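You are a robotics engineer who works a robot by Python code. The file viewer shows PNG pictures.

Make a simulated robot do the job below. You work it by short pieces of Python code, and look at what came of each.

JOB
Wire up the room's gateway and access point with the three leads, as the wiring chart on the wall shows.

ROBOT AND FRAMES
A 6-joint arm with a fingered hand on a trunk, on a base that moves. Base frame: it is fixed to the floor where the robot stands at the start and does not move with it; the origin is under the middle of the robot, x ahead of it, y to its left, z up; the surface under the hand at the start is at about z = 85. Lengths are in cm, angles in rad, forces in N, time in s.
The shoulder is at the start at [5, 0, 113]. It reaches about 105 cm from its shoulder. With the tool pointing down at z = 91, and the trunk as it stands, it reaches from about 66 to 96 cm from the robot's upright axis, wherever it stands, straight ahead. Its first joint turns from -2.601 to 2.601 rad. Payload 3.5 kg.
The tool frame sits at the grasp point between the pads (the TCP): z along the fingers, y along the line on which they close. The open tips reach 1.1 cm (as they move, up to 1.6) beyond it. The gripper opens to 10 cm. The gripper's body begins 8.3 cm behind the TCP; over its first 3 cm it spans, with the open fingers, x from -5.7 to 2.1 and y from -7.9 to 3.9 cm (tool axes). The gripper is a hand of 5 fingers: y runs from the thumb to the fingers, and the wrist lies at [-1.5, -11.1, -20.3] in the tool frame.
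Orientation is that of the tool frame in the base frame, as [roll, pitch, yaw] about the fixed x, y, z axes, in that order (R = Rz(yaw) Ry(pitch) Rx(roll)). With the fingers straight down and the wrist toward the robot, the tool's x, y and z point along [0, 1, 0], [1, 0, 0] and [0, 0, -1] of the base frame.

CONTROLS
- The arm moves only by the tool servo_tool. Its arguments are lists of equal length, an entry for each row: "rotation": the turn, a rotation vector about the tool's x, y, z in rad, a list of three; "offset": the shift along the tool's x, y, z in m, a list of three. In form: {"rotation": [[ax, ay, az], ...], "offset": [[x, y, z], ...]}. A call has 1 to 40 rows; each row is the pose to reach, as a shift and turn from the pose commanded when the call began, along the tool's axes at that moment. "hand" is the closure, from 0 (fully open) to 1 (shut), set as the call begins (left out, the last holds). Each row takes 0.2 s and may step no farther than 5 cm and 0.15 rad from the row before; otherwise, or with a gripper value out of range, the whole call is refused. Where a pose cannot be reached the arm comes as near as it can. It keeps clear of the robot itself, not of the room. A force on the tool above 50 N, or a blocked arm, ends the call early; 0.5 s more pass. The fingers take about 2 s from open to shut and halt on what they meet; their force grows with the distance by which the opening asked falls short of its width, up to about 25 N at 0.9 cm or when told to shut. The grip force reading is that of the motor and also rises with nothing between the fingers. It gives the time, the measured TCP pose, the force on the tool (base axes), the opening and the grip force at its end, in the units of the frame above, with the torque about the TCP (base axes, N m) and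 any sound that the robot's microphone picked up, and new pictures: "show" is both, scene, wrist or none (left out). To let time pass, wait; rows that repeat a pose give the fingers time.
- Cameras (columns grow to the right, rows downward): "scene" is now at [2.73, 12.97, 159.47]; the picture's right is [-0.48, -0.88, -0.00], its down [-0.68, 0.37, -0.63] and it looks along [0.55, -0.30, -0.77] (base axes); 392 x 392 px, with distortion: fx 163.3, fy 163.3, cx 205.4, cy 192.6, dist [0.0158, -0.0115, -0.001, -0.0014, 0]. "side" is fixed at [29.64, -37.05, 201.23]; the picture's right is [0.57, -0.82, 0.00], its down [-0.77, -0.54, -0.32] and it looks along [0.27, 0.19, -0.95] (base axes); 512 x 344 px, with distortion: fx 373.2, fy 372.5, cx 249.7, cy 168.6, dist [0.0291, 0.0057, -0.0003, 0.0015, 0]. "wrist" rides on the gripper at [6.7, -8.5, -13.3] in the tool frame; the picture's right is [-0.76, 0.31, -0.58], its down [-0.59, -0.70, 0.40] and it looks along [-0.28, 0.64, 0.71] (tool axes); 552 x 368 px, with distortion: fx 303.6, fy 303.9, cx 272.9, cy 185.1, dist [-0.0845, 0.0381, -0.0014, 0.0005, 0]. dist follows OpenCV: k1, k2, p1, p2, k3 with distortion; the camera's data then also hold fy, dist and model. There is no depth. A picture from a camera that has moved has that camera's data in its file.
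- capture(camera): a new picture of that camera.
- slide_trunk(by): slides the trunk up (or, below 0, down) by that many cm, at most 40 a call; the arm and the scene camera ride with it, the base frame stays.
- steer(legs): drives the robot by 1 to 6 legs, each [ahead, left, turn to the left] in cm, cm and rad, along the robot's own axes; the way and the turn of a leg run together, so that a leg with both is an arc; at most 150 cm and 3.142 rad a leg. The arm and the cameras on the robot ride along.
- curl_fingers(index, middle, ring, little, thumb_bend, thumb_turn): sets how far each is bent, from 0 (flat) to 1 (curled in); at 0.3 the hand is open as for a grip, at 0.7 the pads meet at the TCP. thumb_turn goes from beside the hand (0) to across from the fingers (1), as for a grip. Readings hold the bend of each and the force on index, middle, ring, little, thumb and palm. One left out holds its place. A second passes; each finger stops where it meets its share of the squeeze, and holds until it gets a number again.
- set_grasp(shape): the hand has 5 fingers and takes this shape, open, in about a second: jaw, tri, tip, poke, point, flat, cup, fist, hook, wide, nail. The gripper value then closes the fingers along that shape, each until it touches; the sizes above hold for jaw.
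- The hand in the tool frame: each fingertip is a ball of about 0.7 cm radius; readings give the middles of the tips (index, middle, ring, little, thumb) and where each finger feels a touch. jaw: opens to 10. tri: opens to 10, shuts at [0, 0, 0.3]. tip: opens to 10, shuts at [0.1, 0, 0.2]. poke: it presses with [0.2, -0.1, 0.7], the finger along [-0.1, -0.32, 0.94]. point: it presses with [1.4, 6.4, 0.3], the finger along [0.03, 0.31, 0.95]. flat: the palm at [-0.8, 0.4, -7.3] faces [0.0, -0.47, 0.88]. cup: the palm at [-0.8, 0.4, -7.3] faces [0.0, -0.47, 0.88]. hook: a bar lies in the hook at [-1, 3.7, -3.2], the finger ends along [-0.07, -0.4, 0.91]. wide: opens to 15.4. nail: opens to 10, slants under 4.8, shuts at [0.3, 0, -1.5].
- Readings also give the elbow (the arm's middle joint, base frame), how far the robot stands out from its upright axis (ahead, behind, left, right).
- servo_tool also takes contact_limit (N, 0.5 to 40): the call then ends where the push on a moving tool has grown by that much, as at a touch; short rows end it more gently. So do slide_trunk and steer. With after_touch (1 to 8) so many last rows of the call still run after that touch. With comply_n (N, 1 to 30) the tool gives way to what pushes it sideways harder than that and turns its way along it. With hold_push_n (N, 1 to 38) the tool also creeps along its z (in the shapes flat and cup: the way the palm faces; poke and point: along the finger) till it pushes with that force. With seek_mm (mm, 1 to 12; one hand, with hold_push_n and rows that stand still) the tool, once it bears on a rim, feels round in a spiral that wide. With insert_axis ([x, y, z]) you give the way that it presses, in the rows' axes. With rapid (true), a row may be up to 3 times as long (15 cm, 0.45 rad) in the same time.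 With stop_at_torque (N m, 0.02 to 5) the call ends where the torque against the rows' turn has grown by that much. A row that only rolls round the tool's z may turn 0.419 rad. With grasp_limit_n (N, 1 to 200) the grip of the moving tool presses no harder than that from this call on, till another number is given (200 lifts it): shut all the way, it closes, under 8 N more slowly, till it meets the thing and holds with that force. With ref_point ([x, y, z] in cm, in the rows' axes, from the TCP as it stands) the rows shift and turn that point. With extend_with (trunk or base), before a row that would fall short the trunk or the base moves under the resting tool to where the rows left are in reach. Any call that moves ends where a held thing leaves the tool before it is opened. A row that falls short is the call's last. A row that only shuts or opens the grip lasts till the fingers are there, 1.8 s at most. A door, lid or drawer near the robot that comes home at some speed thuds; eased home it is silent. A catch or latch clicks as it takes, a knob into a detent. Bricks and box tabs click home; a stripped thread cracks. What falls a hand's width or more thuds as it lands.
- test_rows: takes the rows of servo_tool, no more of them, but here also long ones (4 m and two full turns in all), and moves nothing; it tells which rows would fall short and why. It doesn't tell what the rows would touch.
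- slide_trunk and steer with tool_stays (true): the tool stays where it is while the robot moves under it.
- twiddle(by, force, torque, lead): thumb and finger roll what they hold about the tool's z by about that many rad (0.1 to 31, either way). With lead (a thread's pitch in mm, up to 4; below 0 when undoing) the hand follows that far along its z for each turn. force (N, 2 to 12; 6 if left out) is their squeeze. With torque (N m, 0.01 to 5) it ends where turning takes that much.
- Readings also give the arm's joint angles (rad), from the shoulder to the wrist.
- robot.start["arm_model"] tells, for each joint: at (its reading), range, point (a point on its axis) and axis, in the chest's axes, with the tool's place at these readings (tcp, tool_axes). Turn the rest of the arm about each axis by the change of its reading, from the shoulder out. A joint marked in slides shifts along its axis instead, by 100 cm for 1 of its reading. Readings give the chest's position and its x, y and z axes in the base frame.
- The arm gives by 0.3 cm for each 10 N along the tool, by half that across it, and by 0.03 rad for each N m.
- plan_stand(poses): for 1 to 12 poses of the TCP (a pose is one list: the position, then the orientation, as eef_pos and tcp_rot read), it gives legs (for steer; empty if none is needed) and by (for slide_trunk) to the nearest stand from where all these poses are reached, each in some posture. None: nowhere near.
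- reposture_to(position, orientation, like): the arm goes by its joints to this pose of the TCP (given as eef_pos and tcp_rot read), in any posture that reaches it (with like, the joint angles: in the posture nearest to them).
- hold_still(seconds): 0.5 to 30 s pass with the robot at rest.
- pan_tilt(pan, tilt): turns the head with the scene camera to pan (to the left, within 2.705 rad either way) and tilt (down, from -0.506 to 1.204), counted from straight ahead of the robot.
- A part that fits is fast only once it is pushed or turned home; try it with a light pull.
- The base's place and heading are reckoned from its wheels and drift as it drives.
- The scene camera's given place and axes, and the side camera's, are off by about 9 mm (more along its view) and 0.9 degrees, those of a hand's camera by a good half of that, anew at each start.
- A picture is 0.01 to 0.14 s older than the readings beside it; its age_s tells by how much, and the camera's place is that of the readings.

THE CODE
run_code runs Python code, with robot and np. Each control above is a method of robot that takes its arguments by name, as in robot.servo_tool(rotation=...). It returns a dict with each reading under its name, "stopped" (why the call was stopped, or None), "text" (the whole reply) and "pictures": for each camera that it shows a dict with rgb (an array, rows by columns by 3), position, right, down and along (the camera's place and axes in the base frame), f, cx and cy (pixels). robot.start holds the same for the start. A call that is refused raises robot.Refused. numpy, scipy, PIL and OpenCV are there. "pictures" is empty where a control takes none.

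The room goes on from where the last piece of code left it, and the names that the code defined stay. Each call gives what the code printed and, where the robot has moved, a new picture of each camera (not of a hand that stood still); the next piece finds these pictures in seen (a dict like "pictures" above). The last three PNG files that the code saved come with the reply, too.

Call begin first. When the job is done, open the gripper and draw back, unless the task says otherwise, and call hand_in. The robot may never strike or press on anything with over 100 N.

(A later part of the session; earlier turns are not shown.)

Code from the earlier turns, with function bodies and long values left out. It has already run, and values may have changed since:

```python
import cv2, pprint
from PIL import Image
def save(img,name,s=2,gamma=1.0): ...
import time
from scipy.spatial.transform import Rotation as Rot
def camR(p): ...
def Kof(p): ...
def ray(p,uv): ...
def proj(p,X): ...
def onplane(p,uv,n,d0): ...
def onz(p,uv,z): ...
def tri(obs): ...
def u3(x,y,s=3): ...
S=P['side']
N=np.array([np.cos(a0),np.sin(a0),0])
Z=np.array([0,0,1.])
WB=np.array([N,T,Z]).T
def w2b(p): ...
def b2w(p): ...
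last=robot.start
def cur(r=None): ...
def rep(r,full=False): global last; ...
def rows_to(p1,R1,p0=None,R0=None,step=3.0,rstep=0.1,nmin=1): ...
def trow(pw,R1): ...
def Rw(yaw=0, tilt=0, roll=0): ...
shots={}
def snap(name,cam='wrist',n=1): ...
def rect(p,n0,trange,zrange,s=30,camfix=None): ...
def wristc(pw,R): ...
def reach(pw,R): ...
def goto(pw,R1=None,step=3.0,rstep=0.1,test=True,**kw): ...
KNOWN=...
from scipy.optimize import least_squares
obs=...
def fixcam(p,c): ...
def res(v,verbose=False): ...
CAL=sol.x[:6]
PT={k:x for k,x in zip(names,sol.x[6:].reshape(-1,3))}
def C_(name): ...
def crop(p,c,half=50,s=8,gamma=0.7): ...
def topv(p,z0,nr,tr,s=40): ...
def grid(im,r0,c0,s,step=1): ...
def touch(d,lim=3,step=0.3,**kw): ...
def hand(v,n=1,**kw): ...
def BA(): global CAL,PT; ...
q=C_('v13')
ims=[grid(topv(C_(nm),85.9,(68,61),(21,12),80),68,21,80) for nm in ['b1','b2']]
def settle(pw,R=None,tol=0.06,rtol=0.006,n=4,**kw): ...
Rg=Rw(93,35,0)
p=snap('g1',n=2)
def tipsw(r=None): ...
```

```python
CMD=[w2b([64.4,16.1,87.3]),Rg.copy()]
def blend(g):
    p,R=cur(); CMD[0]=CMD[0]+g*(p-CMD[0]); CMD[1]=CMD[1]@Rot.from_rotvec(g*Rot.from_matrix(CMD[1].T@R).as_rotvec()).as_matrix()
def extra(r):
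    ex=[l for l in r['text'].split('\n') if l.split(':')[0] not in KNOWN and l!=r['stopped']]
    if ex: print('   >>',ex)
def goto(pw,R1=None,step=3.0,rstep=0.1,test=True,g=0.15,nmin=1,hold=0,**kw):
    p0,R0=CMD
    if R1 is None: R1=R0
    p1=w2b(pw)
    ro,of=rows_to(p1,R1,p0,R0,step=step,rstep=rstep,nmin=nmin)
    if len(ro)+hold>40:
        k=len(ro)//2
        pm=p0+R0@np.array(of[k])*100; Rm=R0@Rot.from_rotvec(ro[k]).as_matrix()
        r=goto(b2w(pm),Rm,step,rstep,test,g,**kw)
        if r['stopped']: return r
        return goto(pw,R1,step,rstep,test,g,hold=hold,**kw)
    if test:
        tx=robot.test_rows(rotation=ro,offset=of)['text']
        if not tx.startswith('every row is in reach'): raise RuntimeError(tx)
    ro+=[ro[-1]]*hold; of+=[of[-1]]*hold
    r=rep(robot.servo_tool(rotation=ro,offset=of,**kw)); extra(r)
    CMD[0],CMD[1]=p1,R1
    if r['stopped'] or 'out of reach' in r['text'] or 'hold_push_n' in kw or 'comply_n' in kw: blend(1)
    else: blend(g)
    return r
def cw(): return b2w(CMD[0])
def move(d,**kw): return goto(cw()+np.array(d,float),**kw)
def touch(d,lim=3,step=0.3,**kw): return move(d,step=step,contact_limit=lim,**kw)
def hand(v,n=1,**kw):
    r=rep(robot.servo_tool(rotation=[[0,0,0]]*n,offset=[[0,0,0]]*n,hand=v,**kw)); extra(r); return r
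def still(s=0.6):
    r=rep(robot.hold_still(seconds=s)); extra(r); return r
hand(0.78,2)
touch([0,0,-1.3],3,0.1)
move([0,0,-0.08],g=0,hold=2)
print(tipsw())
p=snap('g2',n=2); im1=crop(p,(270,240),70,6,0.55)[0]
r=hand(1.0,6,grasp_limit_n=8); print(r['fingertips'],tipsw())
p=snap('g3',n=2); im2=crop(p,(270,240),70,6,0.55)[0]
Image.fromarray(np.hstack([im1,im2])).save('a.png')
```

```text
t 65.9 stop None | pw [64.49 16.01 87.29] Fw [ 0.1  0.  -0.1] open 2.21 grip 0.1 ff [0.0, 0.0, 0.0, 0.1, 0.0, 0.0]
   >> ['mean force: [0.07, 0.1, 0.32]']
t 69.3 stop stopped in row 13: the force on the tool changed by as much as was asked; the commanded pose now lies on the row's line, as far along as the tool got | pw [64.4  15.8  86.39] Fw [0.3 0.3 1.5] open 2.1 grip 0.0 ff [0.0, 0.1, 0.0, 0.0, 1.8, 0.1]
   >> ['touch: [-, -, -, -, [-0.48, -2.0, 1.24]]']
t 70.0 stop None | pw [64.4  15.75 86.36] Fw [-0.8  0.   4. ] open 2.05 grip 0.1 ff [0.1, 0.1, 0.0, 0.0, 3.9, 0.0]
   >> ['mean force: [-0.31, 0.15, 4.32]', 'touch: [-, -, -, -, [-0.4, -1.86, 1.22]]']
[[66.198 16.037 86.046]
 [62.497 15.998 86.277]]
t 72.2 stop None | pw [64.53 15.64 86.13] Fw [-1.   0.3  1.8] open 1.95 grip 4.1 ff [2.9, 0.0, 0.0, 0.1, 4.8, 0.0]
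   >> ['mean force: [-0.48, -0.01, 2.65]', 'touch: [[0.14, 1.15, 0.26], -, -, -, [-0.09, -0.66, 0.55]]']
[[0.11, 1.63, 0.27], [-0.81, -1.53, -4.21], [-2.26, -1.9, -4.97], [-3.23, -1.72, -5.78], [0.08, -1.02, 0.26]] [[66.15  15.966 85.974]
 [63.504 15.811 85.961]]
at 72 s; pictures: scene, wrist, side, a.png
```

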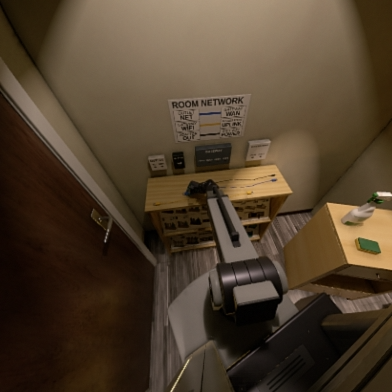

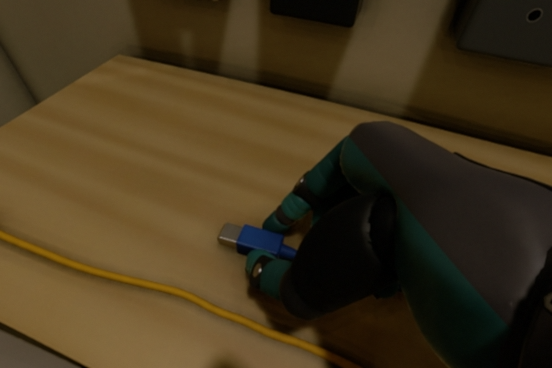

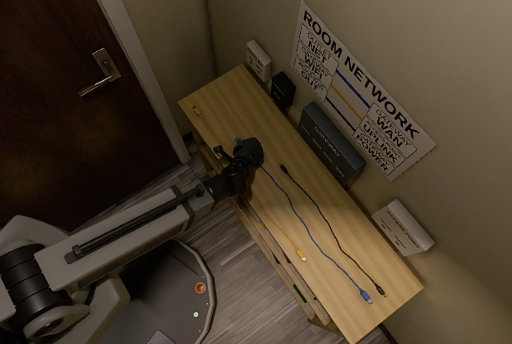

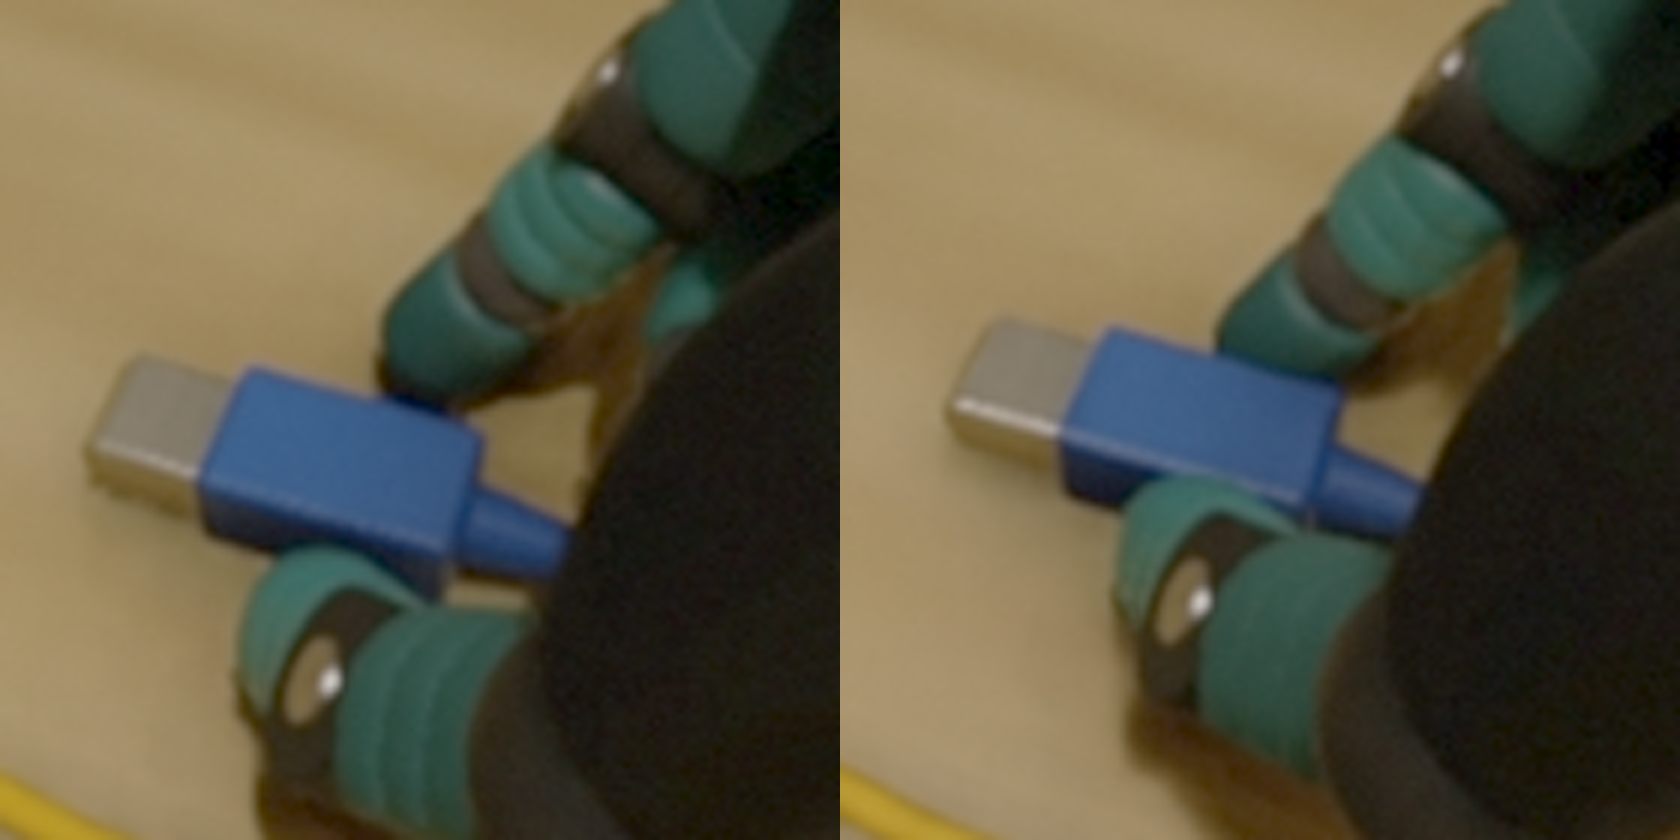

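```python
move([0,0,1.5],step=0.4,hold=2)
print(last['fingertips'])
p=snap('g4',n=2); im1=crop(p,(270,240),70,6,0.55)[0]
r=hand(1.0,5,grasp_limit_n=15); print(r['fingertips'],tipsw())
p=snap('g5',n=2); im2=crop(p,(270,240),70,6,0.55)[0]
Image.fromarray(np.hstack([im1,im2])).save('a.png')
```

```text
t 73.5 stop None | pw [64.49 15.82 87.61] Fw [-0.1 -0.3 -0.5] open 1.91 grip 3.8 ff [2.6, 0.1, 0.0, 0.1, 2.6, 0.1]
   >> ['mean force: [0.03, 0.08, 0.1]', 'touch: [[0.12, 1.09, 0.25], -, -, -, [0.13, -0.42, 0.25]]']
[[0.11, 1.63, 0.27], [-0.81, -1.53, -4.21], [-2.26, -1.9, -4.97], [-3.23, -1.72, -5.78], [0.05, -1.1, 0.26]]
t 74.6 stop None | pw [64.49 15.82 87.6 ] Fw [0.4 0.9 0.3] open 1.09 grip 7.0 ff [6.6, 0.0, 0.0, 0.0, 6.6, 0.1]
   >> ['mean force: [0.19, 0.05, -0.24]', 'touch: [[0.09, 1.06, 0.33], -, -, -, [0.07, -0.53, 0.27]]']
[[0.04, 1.52, 0.25], [-0.73, -1.48, -4.86], [-2.25, -1.87, -5.43], [-3.23, -1.67, -6.2], [0.1, -1.05, 0.32]] [[66.001 16.069 87.42 ]
 [63.429 16.036 87.394]]
at 75 s; pictures: scene, wrist, side, a.png
```

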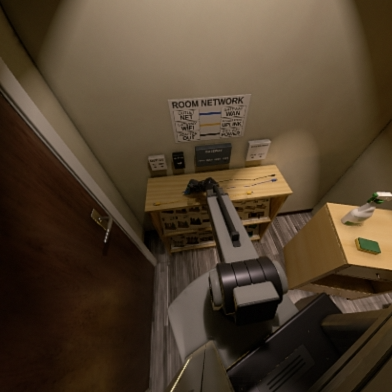

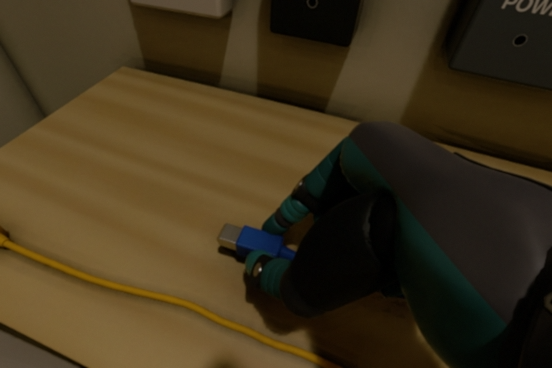

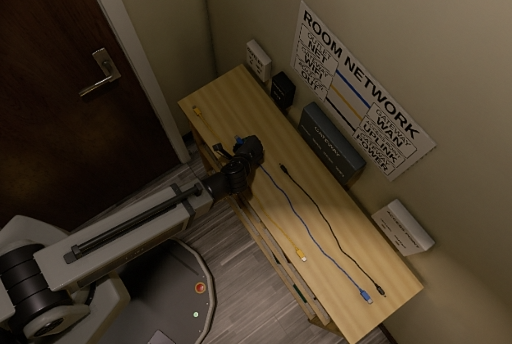

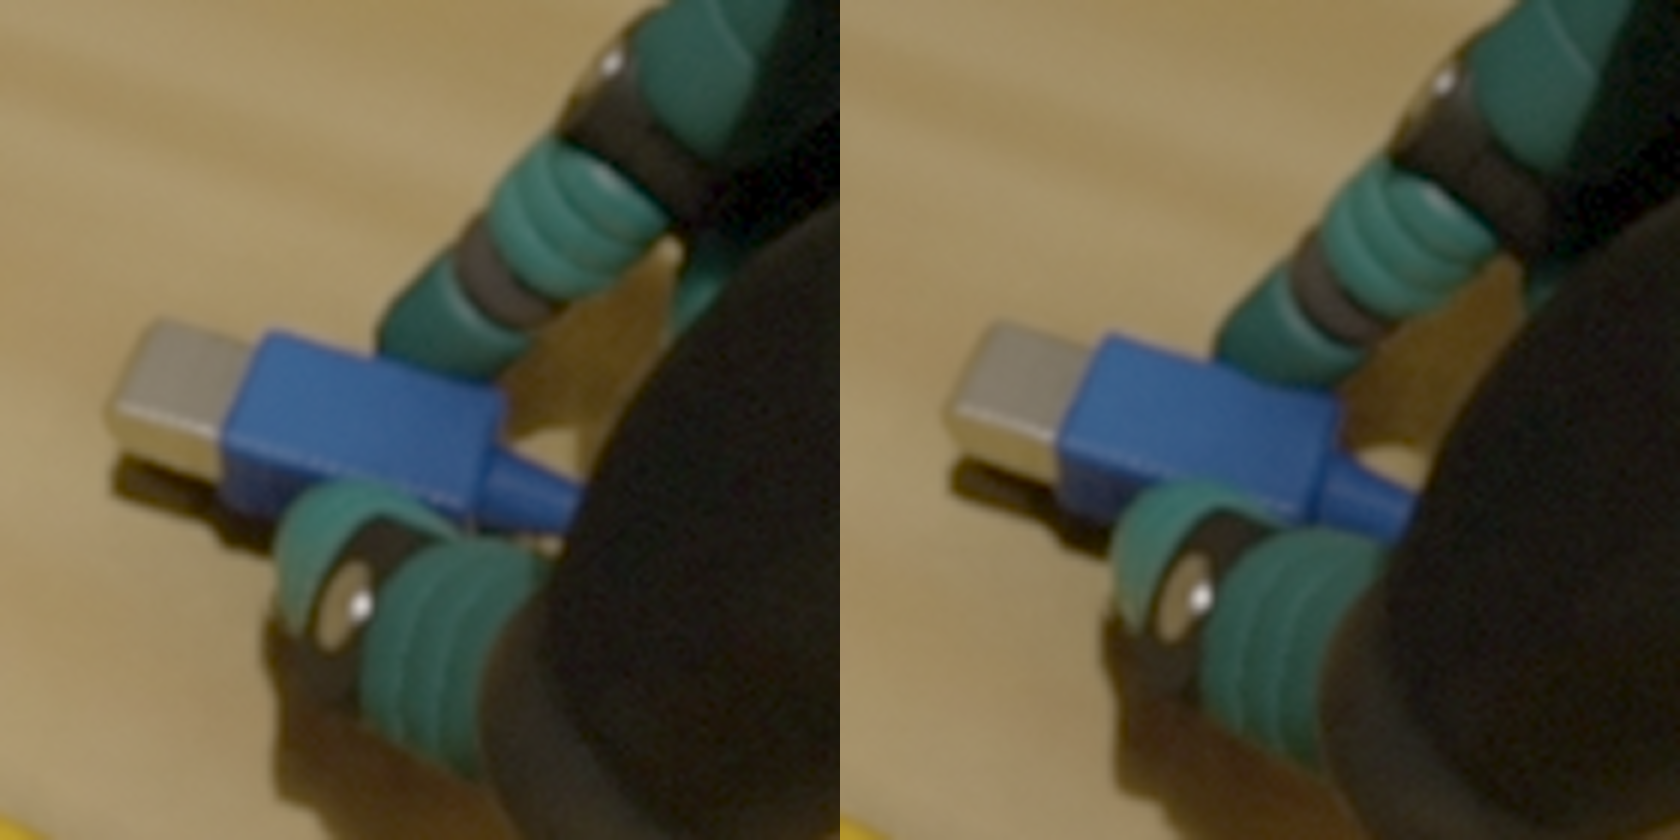

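```python
from scipy import ndimage as ndi
USB=dict(L=2.6,W=1.6,H=0.9,l=1.2,w=1.2,h=0.5)
def rays_roi(p,x0,y0,w,h,ss):
    xs=x0+(np.arange(w*ss)+0.5)/ss-0.5; ys=y0+(np.arange(h*ss)+0.5)/ss-0.5
    uv=np.stack(np.meshgrid(xs,ys),-1).reshape(-1,1,2)
    n=cv2.undistortPointsIter(uv,Kof(p),np.array(p['dist'],float),None,None,(3,20,1e-8))[:,0]
    return (np.c_[n,np.ones(len(n))]@camR(p)).astype(np.float32)
def hitbox(o,d,lo,hi):
    inv=1/np.where(np.abs(d)<1e-9,1e-9,d); t0=(lo-o).astype(np.float32)*inv; t1=(hi-o).astype(np.float32)*inv
    tn=np.minimum(t0,t1); tf=np.maximum(t0,t1).min(1); f=tn.argmax(1); tn=tn.max(1)
    return np.where(tn<tf,tn,np.inf),f
def hitcone(o,d,x0,x1,r0,r1):
    k=(r1-r0)/(x1-x0); ro=r0+k*(o[0]-x0); d=d.astype(float)
    A=d[:,1]**2+d[:,2]**2-(k*d[:,0])**2; B=o[1]*d[:,1]+o[2]*d[:,2]-ro*k*d[:,0]; Cc=o[1]**2+o[2]**2-ro**2
    D=B*B-A*Cc; t=(-B-np.sqrt(np.maximum(D,0)))/A; x=o[0]+t*d[:,0]
    t=np.where((D>0)&(x>=x0)&(x<=x1),t,np.inf); f=np.zeros(len(t),int)
    for xx,rr,ok in((x0,r0,o[0]<x0),(x1,r1,o[0]>x1)):
        if ok:
            tc=(xx-o[0])/d[:,0]; m=((o[1]+tc*d[:,1])**2+(o[2]+tc*d[:,2])**2<rr*rr)&(tc>0)&(tc<t); t=np.where(m,tc,t); f[m]=1
    return t,f
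def lab_usb(o,d,m):
    parts=[hitbox(o,d,np.array([-m['L'],-m['W']/2,-m['H']/2]),np.array([0,m['W']/2,m['H']/2])),
           hitbox(o,d,np.array([0,-m['w']/2,-m['h']/2]),np.array([m['l'],m['w']/2,m['h']/2])),
           hitcone(o,d,-m['L']-1.2,-m['L'],0.22,0.42)]
    Ts=np.array([a for a,b in parts]); i=Ts.argmin(0); F=np.array([b for a,b in parts])
    return np.where(np.isfinite(Ts.min(0)),1+3*i+F[i,np.arange(len(i))],0),10
class View:
    def __init__(s,p,X,Rp,m,labf=lab_usb,pad=5,ss=3,occl=True,xr=(-3.0,1.2),extra_mask=None):
        s.p=p;s.ss=ss;s.labf=labf
        uv=proj(p,X+np.array([[x,y,z] for x in xr for y in(-.8,.8) for z in(-.45,.45)])@Rp.T)
        x0,y0=np.maximum(np.floor(uv.min(0)-pad-2).astype(int),0); x1,y1=np.minimum(np.ceil(uv.max(0)+pad+2).astype(int),[552,368])
        s.box=(x0,y0,x1-x0,y1-y0); s.D=rays_roi(p,*s.box,ss); s.I=(p['rgb'][y0:y1,x0:x1]/255.)**0.7*255
        s.occ=np.zeros(s.I.shape[:2],bool)
        if occl:
            I=ndi.gaussian_filter(p['rgb'][y0:y1,x0:x1].astype(float),(0.7,0.7,0)); r,g,b=I[...,0],I[...,1],I[...,2]
            s.occ=((g>r*1.15)&(g>b*0.95)&(g>8)); s.occ=ndi.binary_opening(s.occ,iterations=2)
            s.occ=ndi.binary_dilation(s.occ,iterations=3)|HANDMASK[y0:y1,x0:x1]&(occl==2)
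        if extra_mask is not None: s.occ|=extra_mask[y0:y1,x0:x1]
        s.pad=pad; s.remask(X,Rp,m)
    def cov(s,X,Rp,m):
        o=(np.array(s.p['position'])-X)@Rp; L,n=s.labf(o,s.D@Rp.astype(np.float32),m); w,h=s.box[2:]; L=L.reshape(h*s.ss,w*s.ss)
        return np.array([cv2.resize(cv2.GaussianBlur((L==k).astype(np.float32),(0,0),0.8*s.ss),(w,h),interpolation=cv2.INTER_AREA) if (L==k).any() else np.zeros((h,w),np.float32) for k in range(n)])
    def remask(s,X,Rp,m):
        c=s.cov(X,Rp,m); fg=c[0]<0.5; s.mask=ndi.binary_dilation(fg,iterations=s.pad)&~s.occ
    def res(s,X,Rp,m,sig=4.0):
        # local colour per region (normalised convolution), then mix
        c=s.cov(X,Rp,m); M=np.zeros_like(s.I); ok=(~s.occ).astype(np.float32)
        for k in range(len(c)):
            if c[k].max()<1e-3: continue
            w=c[k]**6*ok+1e-9
            col=cv2.GaussianBlur(s.I*w[...,None],(0,0),sig)/cv2.GaussianBlur(w.astype(float),(0,0),sig)[...,None]
            M+=c[k][...,None]*col
        s.M=M; e=(M-s.I)[s.mask]; lum=e.mean(1,keepdims=True)
        return (e-0.5*lum).ravel()
HANDMASK=np.zeros((368,552),np.uint8)
cv2.fillPoly(HANDMASK,[np.array([(552,186),(455,150),(390,118),(360,120),(338,140),(338,170),(350,195),(305,228),(287,283),(262,276),(244,284),(238,300),(244,316),(280,324),(305,340),(400,290),(420,340),(440,368),(552,368)])],1); HANDMASK=HANDMASK>0
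def lm(f,x0,steps,iters=12,verbose=False):
    x=np.array(x0,float); steps=np.array(steps,float); r=f(x); lam=1e-3
    for it in range(iters):
        J=np.array([(f(x+np.eye(len(x))[i]*steps[i])-f(x-np.eye(len(x))[i]*steps[i]))/2 for i in range(len(x))]).T
        H=J.T@J; g=J.T@r; good=False
        for sc in (2,1,0.5,0.25):
            dx=-np.linalg.solve(H+lam*np.diag(np.diag(H))+1e-9*np.eye(len(x)),g)*sc; r2=f(x+dx*steps)
            if r2@r2<r@r: x=x+dx*steps; r=r2; good=True; break
        if not good or np.abs(dx).max()<0.03: break
    return x,r,np.sqrt(np.diag(np.linalg.inv(H+1e-9*np.eye(len(x))))*np.mean(r**2)*9)*steps
def rob(e,c=10): return e/np.sqrt(np.sqrt(1+(e/c)**2))
def edges_usb(m):
    E=[]
    for (x0,x1,y,z) in((-m['L'],0,m['W']/2,m['H']/2),(0,m['l'],m['w']/2,m['h']/2)):
        for a in(-1,1):
            for b in(-1,1): E.append(([x0,a*y,b*z],[x1,a*y,b*z]))
            for x in(x0,x1): E+=[([x,a*y,-z],[x,a*y,z]),([x,-y,a*z],[x,y,a*z])]
    return np.array(E)
def overlay(p,X,Rp,m,half=55,s=8,labf=lab_usb,c=None,marks=(),gamma=0.55):
    c=proj(p,X)[0] if c is None else c; im,(x0,y0,s)=crop(p,c,half,s,gamma); im=im.copy()
    D=rays_roi(p,x0,y0,2*half,2*half,s); L,n=labf((np.array(p['position'])-X)@Rp,D@Rp.astype(np.float32),m); L=L.reshape(2*half*s,-1)
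    e=(L!=np.roll(L,1,0))|(L!=np.roll(L,1,1)); im[e]=(255,0,0)
    for Y in marks:
        uv=(proj(p,Y)-[x0,y0]+0.5)*s-0.5; cv2.polylines(im,[np.round(uv).astype(np.int32)],True,(0,255,0),1)
    return im
def Rflat(yaw,pitch=0,roll=0): return WB@Rot.from_euler('ZYX',[yaw,-pitch,roll],degrees=True).as_matrix()
t0=time.time()
X0=w2b([64.3,17.8,85.55]);R0=Rflat(93)
vn=['b1','b2','g1','g2']; V=[View(C_(n),X0,R0,USB,occl=2) for n in vn]
keys=list(USB)
def unpack(x): return dict(zip(keys,x[:6])),Rflat(x[6]),[X0+x[7]*Z+WB@np.r_[x[8+2*i:10+2*i],0] for i in range(4)]
def f(x):
    m,R,Xs=unpack(x); return np.concatenate([rob(v.res(X,R,m)) for v,X in zip(V,Xs)]+[(x[8:]/0.07*10),[x[7]/0.03*30]])
x,r,sd=lm(f,np.r_[[USB[k] for k in keys],93,0,np.zeros(8)],[0.04]*6+[0.6]+[0.03]*9,8)
print(x,sd,np.sqrt(np.mean(r**2)),time.time()-t0)
m,R,Xs=unpack(x)
Image.fromarray(np.vstack([np.hstack([overlay(V[i+j].p,Xs[i+j],R,m,50,8) for i in(0,1)]) for j in(0,2)])).save('a.png')
```

```text
[ 2.513  1.447  1.068  1.17   1.241  0.799 93.889 -0.    -0.102 -0.07  -0.064 -0.008 -0.026 -0.045 -0.158  0.085] [0.005 0.003 0.008 0.007 0.006 0.015 0.064 0.009 0.005 0.004 0.004 0.005 0.006 0.005 0.006 0.005] 3.3546964364987653 58.74506235122681
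at 75 s; pictures: a.png
```

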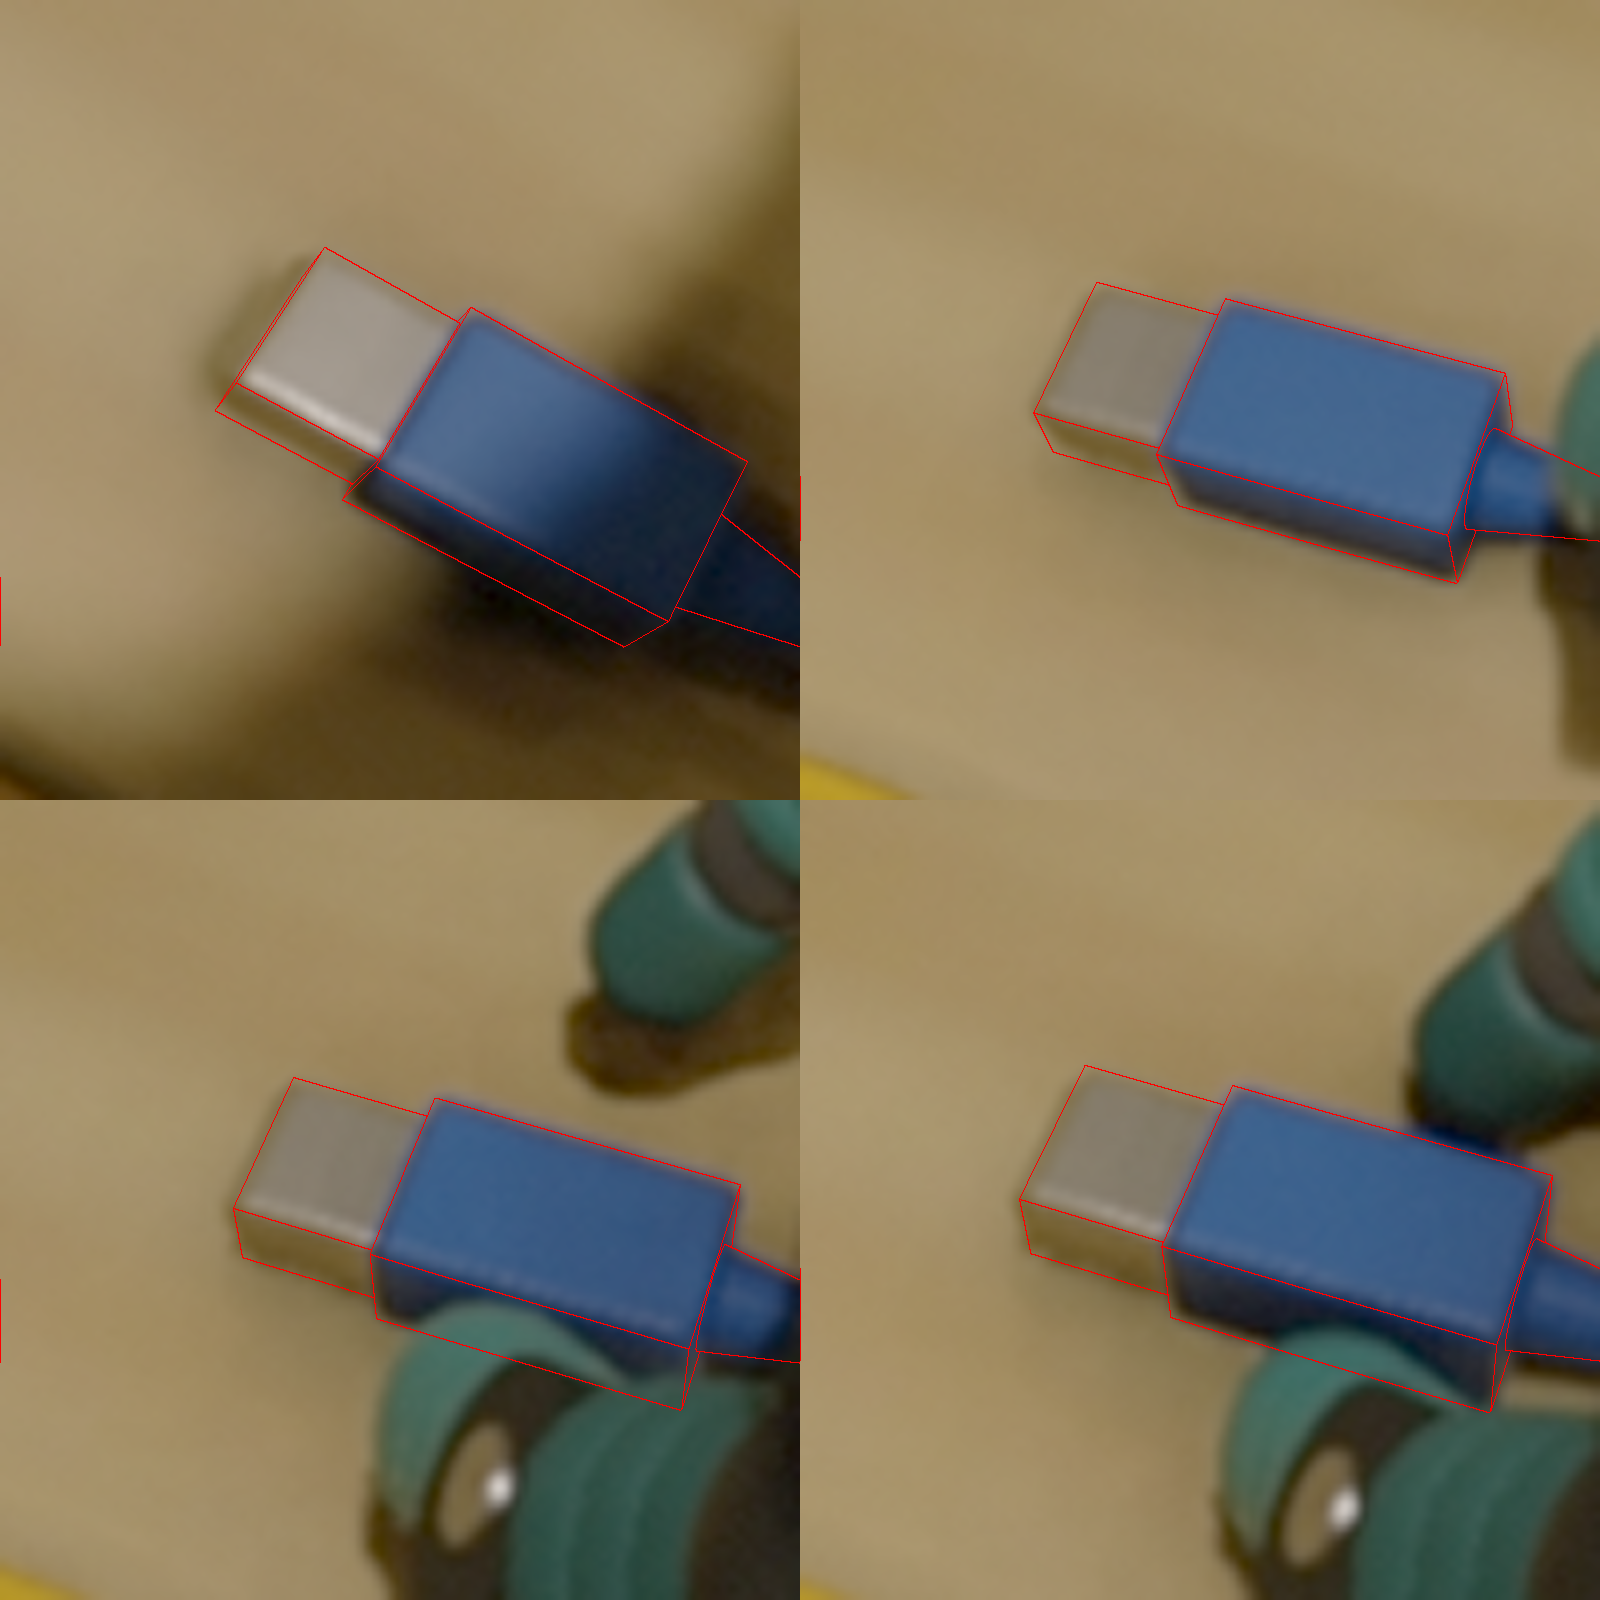

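```python
USB=dict(L=2.5,W=1.45,H=1.07,l=1.16,w=1.22,h=0.8)
def fit_table(nm,Xw,yaw,m=None,labf=lab_usb,zc=85.66,occl=2,xr=(-3.0,1.2),**kw):
    m=m or USB; p=C_(nm); X0=w2b([Xw[0],Xw[1],zc]); x=np.array([0,0,yaw],float)
    for pad in (7,4):
        v=View(p,X0+w2b([x[0],x[1],0]),Rflat(x[2]),m,labf,pad=pad,occl=occl,xr=xr,**kw)
        x,r,sd=lm(lambda x:rob(v.res(X0+w2b([x[0],x[1],0]),Rflat(x[2]),m)),x,[0.04,0.04,1.0],10)
    X=X0+w2b([x[0],x[1],0]); print(nm,'plug',b2w(X),'yaw',round(x[2],1),'rms',np.sqrt(np.mean(r**2)).round(2))
    return b2w(X),x[2],overlay(p,X,Rflat(x[2]),m,50,8,labf)
def camtool(p):
    # the same picture with the camera placed in the tool frame
    q=dict(p); q['position']=CAMP.copy(); q['right'],q['down'],q['along']=CAMR; return q
ps=[];Rs=[]
for n in ['g1','g2','g3','g4','g5','b1','b2','t1']:
    q=C_(n); ps.append(q['R'].T@(q['position']-q['tcp'])); Rs.append(camR(q)@q['R'])
print(np.array(ps)); CAMP=np.median(ps,0); CAMR=Rot.from_matrix(np.array(Rs)).mean().as_matrix()
def Rin(tilt,yaw=0,pitch=0,roll=0):
    # plug axes in the tool frame
    return Rw(0,tilt,0).T@Rflat(0)@Rot.from_euler('ZYX',[yaw,-pitch,roll],degrees=True).as_matrix()
def fit_hand(nm,tilt,x0=None,m=None,labf=lab_usb,xr=(-3.0,1.2),pri=(0.08,0.3,4,4,6),fixroll=False,**kw):
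    # x: body front face centre in the nominal plug frame (ahead,left,up from TCP), yaw(left), pitch(up), roll
    m=m or USB; p=camtool(shots[nm]); B=Rin(tilt); tips=np.array(shots[nm]['tips'])[[0,4]]; mid=B.T@tips.mean(0)
    x=np.array(x0 if x0 is not None else [mid[0]+1.6,mid[1],mid[2]-0.2,0,0,0],float)
    def pose(x): return B@x[:3],Rin(tilt,*x[3:])
    for pad in (7,4):
        v=View(p,*pose(x),m,labf,pad=pad,occl=2,xr=xr,**kw)
        def f(x):
            X,R=pose(x); c=R.T@(tips.mean(0)-X)
            return np.r_[rob(v.res(X,R,m)),40*c[1]/pri[0],40*(c[2]-0.2)/pri[1],40*x[3]/pri[2]/3,40*x[4]/pri[3]/3,40*x[5]/pri[4]/(0.01 if fixroll else 3)]
        x,r,sd=lm(f,x,[0.04,0.04,0.04,1,1,2],12)
    X,R=pose(x); print(nm,'in hand',x.round(2),'sd',sd.round(2),'rms',np.sqrt(np.mean(r**2)).round(2),'pinch in plug',(R.T@(tips.mean(0)-X)).round(2),'tip',(B.T@(X+R[:,0]*m['l'])).round(2))
    return x,X,R,overlay(p,X,R,m,50,8,labf)
t0=time.time()
Xw,yw,im0=fit_table('g2',[64.3,17.8],93)
q=shots['g2']; print('g2 in hand', Rin(35).T@q['R'].T@(w2b(Xw)-q['tcp']))
xh,Xh,Rh,im1=fit_hand('g4',35,[2.1,-0.3,-0.5,0,0,0])
xh,Xh,Rh,im2=fit_hand('g5',35,xh)
print(time.time()-t0)
Image.fromarray(np.hstack([im1,im2])).save('a.png')
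ims=[]
for nm,k in [('v13','NET'),('v2','NET'),('v10','WAN'),('v6','WAN'),('v5','POWER'),('v16','OUT')]:
    w=b2w(PT[k]); im=rect(C_(nm),w[0],(w[1]+1.5,w[1]-1.5),(w[2]+1.5,w[2]-1.5),s=90)[:269,:269].clip(0,255); ims.append(grid(((im/255)**0.5*255).astype(np.uint8),1.5,1.5,90,0.5))
Image.fromarray(np.hstack(ims)).save('b.png')
```

```text
[[  6.943  -8.822 -13.993]
 [  6.888  -8.778 -13.714]
 [  6.999  -8.876 -13.757]
 [  7.016  -8.745 -14.038]
 [  7.016  -8.745 -14.038]
 [  6.992  -8.803 -13.94 ]
 [  6.846  -8.682 -14.   ]
 [  6.847  -8.736 -13.916]]
g2 plug [64.076 17.854 85.66 ] yaw 94.2 rms 3.51
g2 in hand [ 2.12   0.229 -0.704]
g4 in hand [ 1.98 -0.29 -0.48  0.05 -1.09 -1.23] sd [0.01 0.02 0.03 0.37 0.55 0.54] rms 3.95 pinch in plug [-1.77  0.02  0.27] tip [ 3.14 -0.29 -0.5 ]
g5 in hand [ 1.99 -0.27 -0.51 -0.89 -1.04 -1.89] sd [0.01 0.02 0.03 0.36 0.58 0.52] rms 3.79 pinch in plug [-1.78 -0.    0.28] tip [ 3.15 -0.29 -0.53]
15.679009914398193
at 75 s; pictures: a.png, b.png
```

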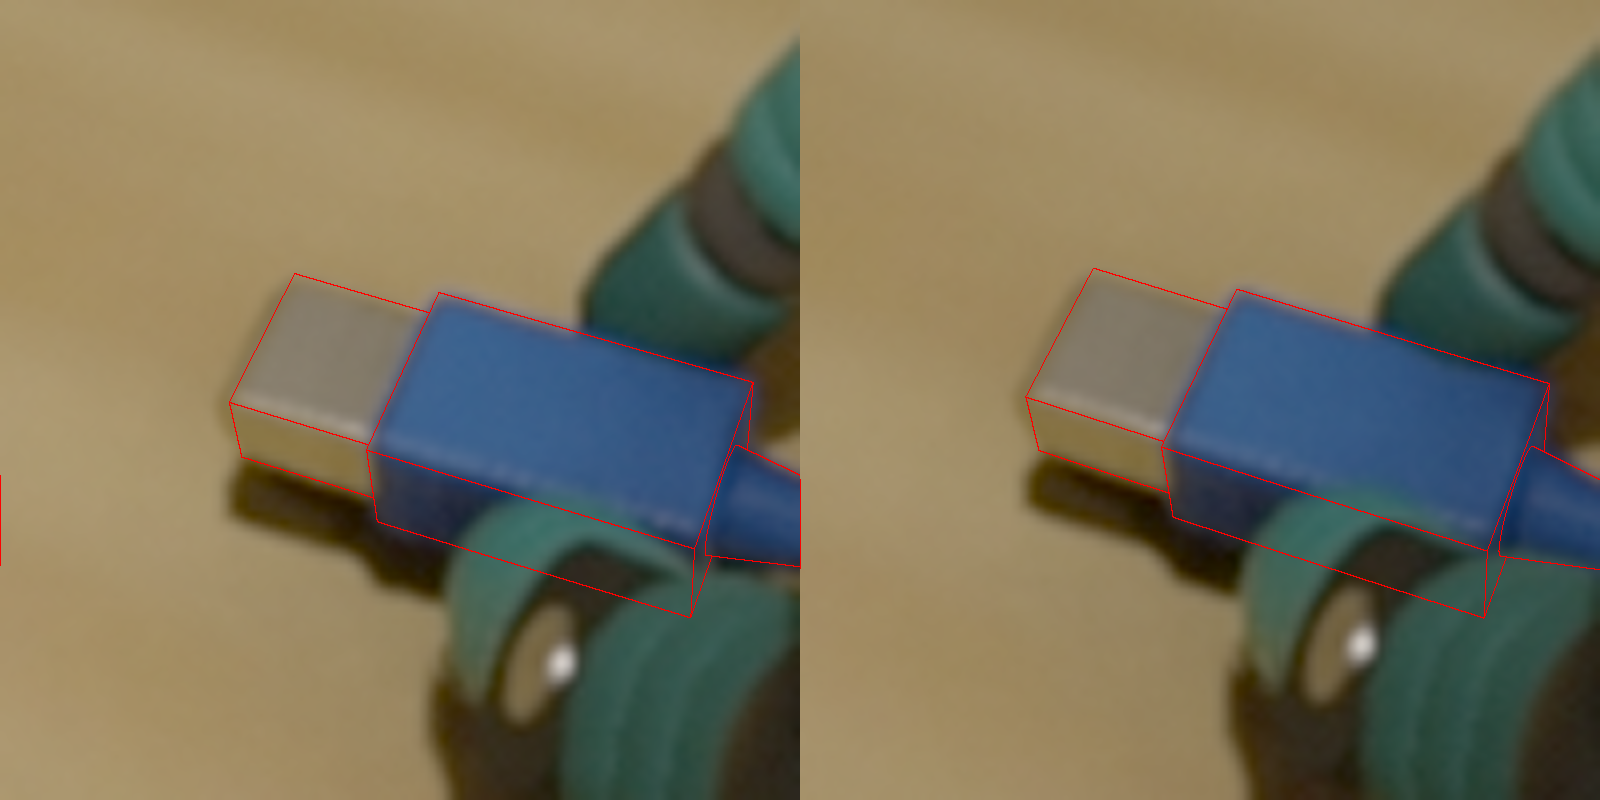

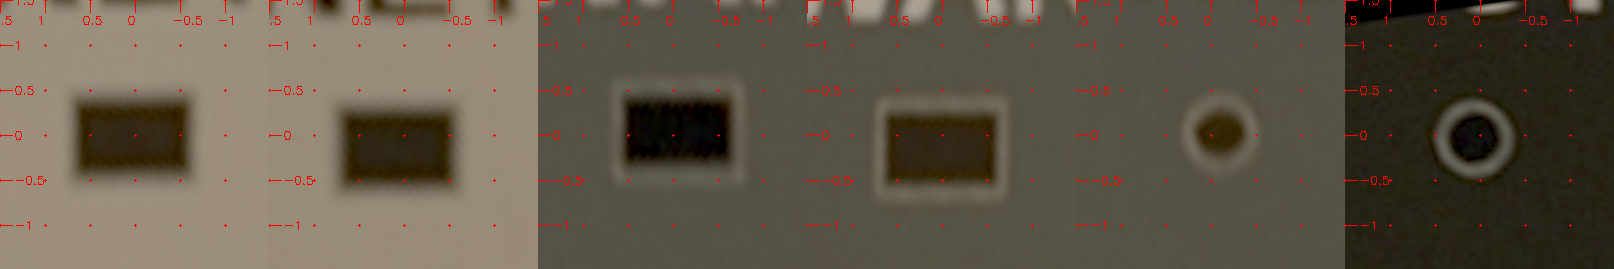

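```python
ps=[];Rs=[]
for n,q0 in shots.items():
    if 'tcp' in q0 and q0['rgb'].shape[1]==552 and not (n[0]=='v' and int(n[1:])>13):
        q=C_(n); ps.append(q['R'].T@(q['position']-q['tcp'])); Rs.append(camR(q)@q['R'])
CAMP=np.mean(ps,0); CAMR=Rot.from_matrix(np.array(Rs)).mean().as_matrix(); print(CAMP,np.std(ps,0),np.std((Rot.from_matrix(np.array(Rs))*Rot.from_matrix(CAMR).inv()).as_rotvec(),0))
print('door frame foot',b2w(onz(S,(186,163),0)),b2w(onz(S,(178,160),0)),'door bottom',b2w(onz(S,(40,232),0)))
print('corner',b2w(onplane(S,u3(620,10),N,84.6)),b2w(onplane(S,u3(650,220),N,84.6)), b2w(onplane(C_('v0'),u3(152,100),N,84.6)))
move([0,0,2.5],step=0.6)
goto([67,20,93],Rw(65,35,0),step=0.8,rstep=0.05)
goto([73.3,30.5,96.4],Rw(0,35,0),step=0.8,rstep=0.05,hold=2)
print(last['joint angles'],last['fingertips'])
p=snap('n1',n=2); save(p['rgb'],'a.png',3,0.7)
xh,Xh,Rh,im=fit_hand('n1',35,xh); Image.fromarray(im).save('b.png')
```

```text
[  6.941  -8.795 -13.968] [0.078 0.074 0.101] [0.001 0.001 0.002]
door frame foot [52.092 55.507 -0.   ] [49.299 59.698  0.   ] door bottom [-32.386  66.67    0.   ]
corner [84.6   65.255 94.15 ] [84.6   65.625 49.976] [84.6   68.18  72.211]
t 76.2 stop None | pw [64.42 15.8  90.04] Fw [-0.4  0.6 -0.3] open 1.1 grip 7.2 ff [6.6, 0.0, 0.1, 0.1, 6.6, 0.0]
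   >> ['touch: [[0.11, 0.99, 0.18], -, -, -, [0.11, -0.57, 0.26]]']
t 78.7 stop None | pw [66.98 20.17 92.79] Fw [-0.4 -0.  -0.4] open 1.1 grip 6.6 ff [6.6, 0.0, 0.1, 0.0, 6.5, 0.0]
   >> ['touch: [[0.1, 1.06, 0.23], -, -, -, [0.12, -0.46, 0.37]]']
t 83.7 stop None | pw [73.2  30.63 96.3 ] Fw [ 0.8  0.3 -0.8] open 1.62 grip 6.9 ff [5.8, 0.0, 0.0, 0.0, 5.7, 0.1]
   >> ['mean force: [0.28, -0.2, -0.35]', 'touch: [[0.01, 1.21, 0.29], -, -, -, [0.11, -0.32, 0.18]]']
[-0.276, 1.44, 0.0, 0.211, -0.871, -1.463, 2.513] [[-0.01, 1.78, 0.29], [-0.73, -1.48, -4.86], [-2.25, -1.87, -5.43], [-3.23, -1.67, -6.2], [0.1, -0.89, 0.18]]
n1 in hand [ 1.98 -0.42 -0.54  0.11  1.9   1.78] sd [0.01 0.02 0.02 0.36 0.51 0.51] rms 4.23 pinch in plug [-1.79 -0.01  0.44] tip [ 3.13 -0.41 -0.51]
at 84 s; pictures: scene, wrist, side, a.png, b.png
```

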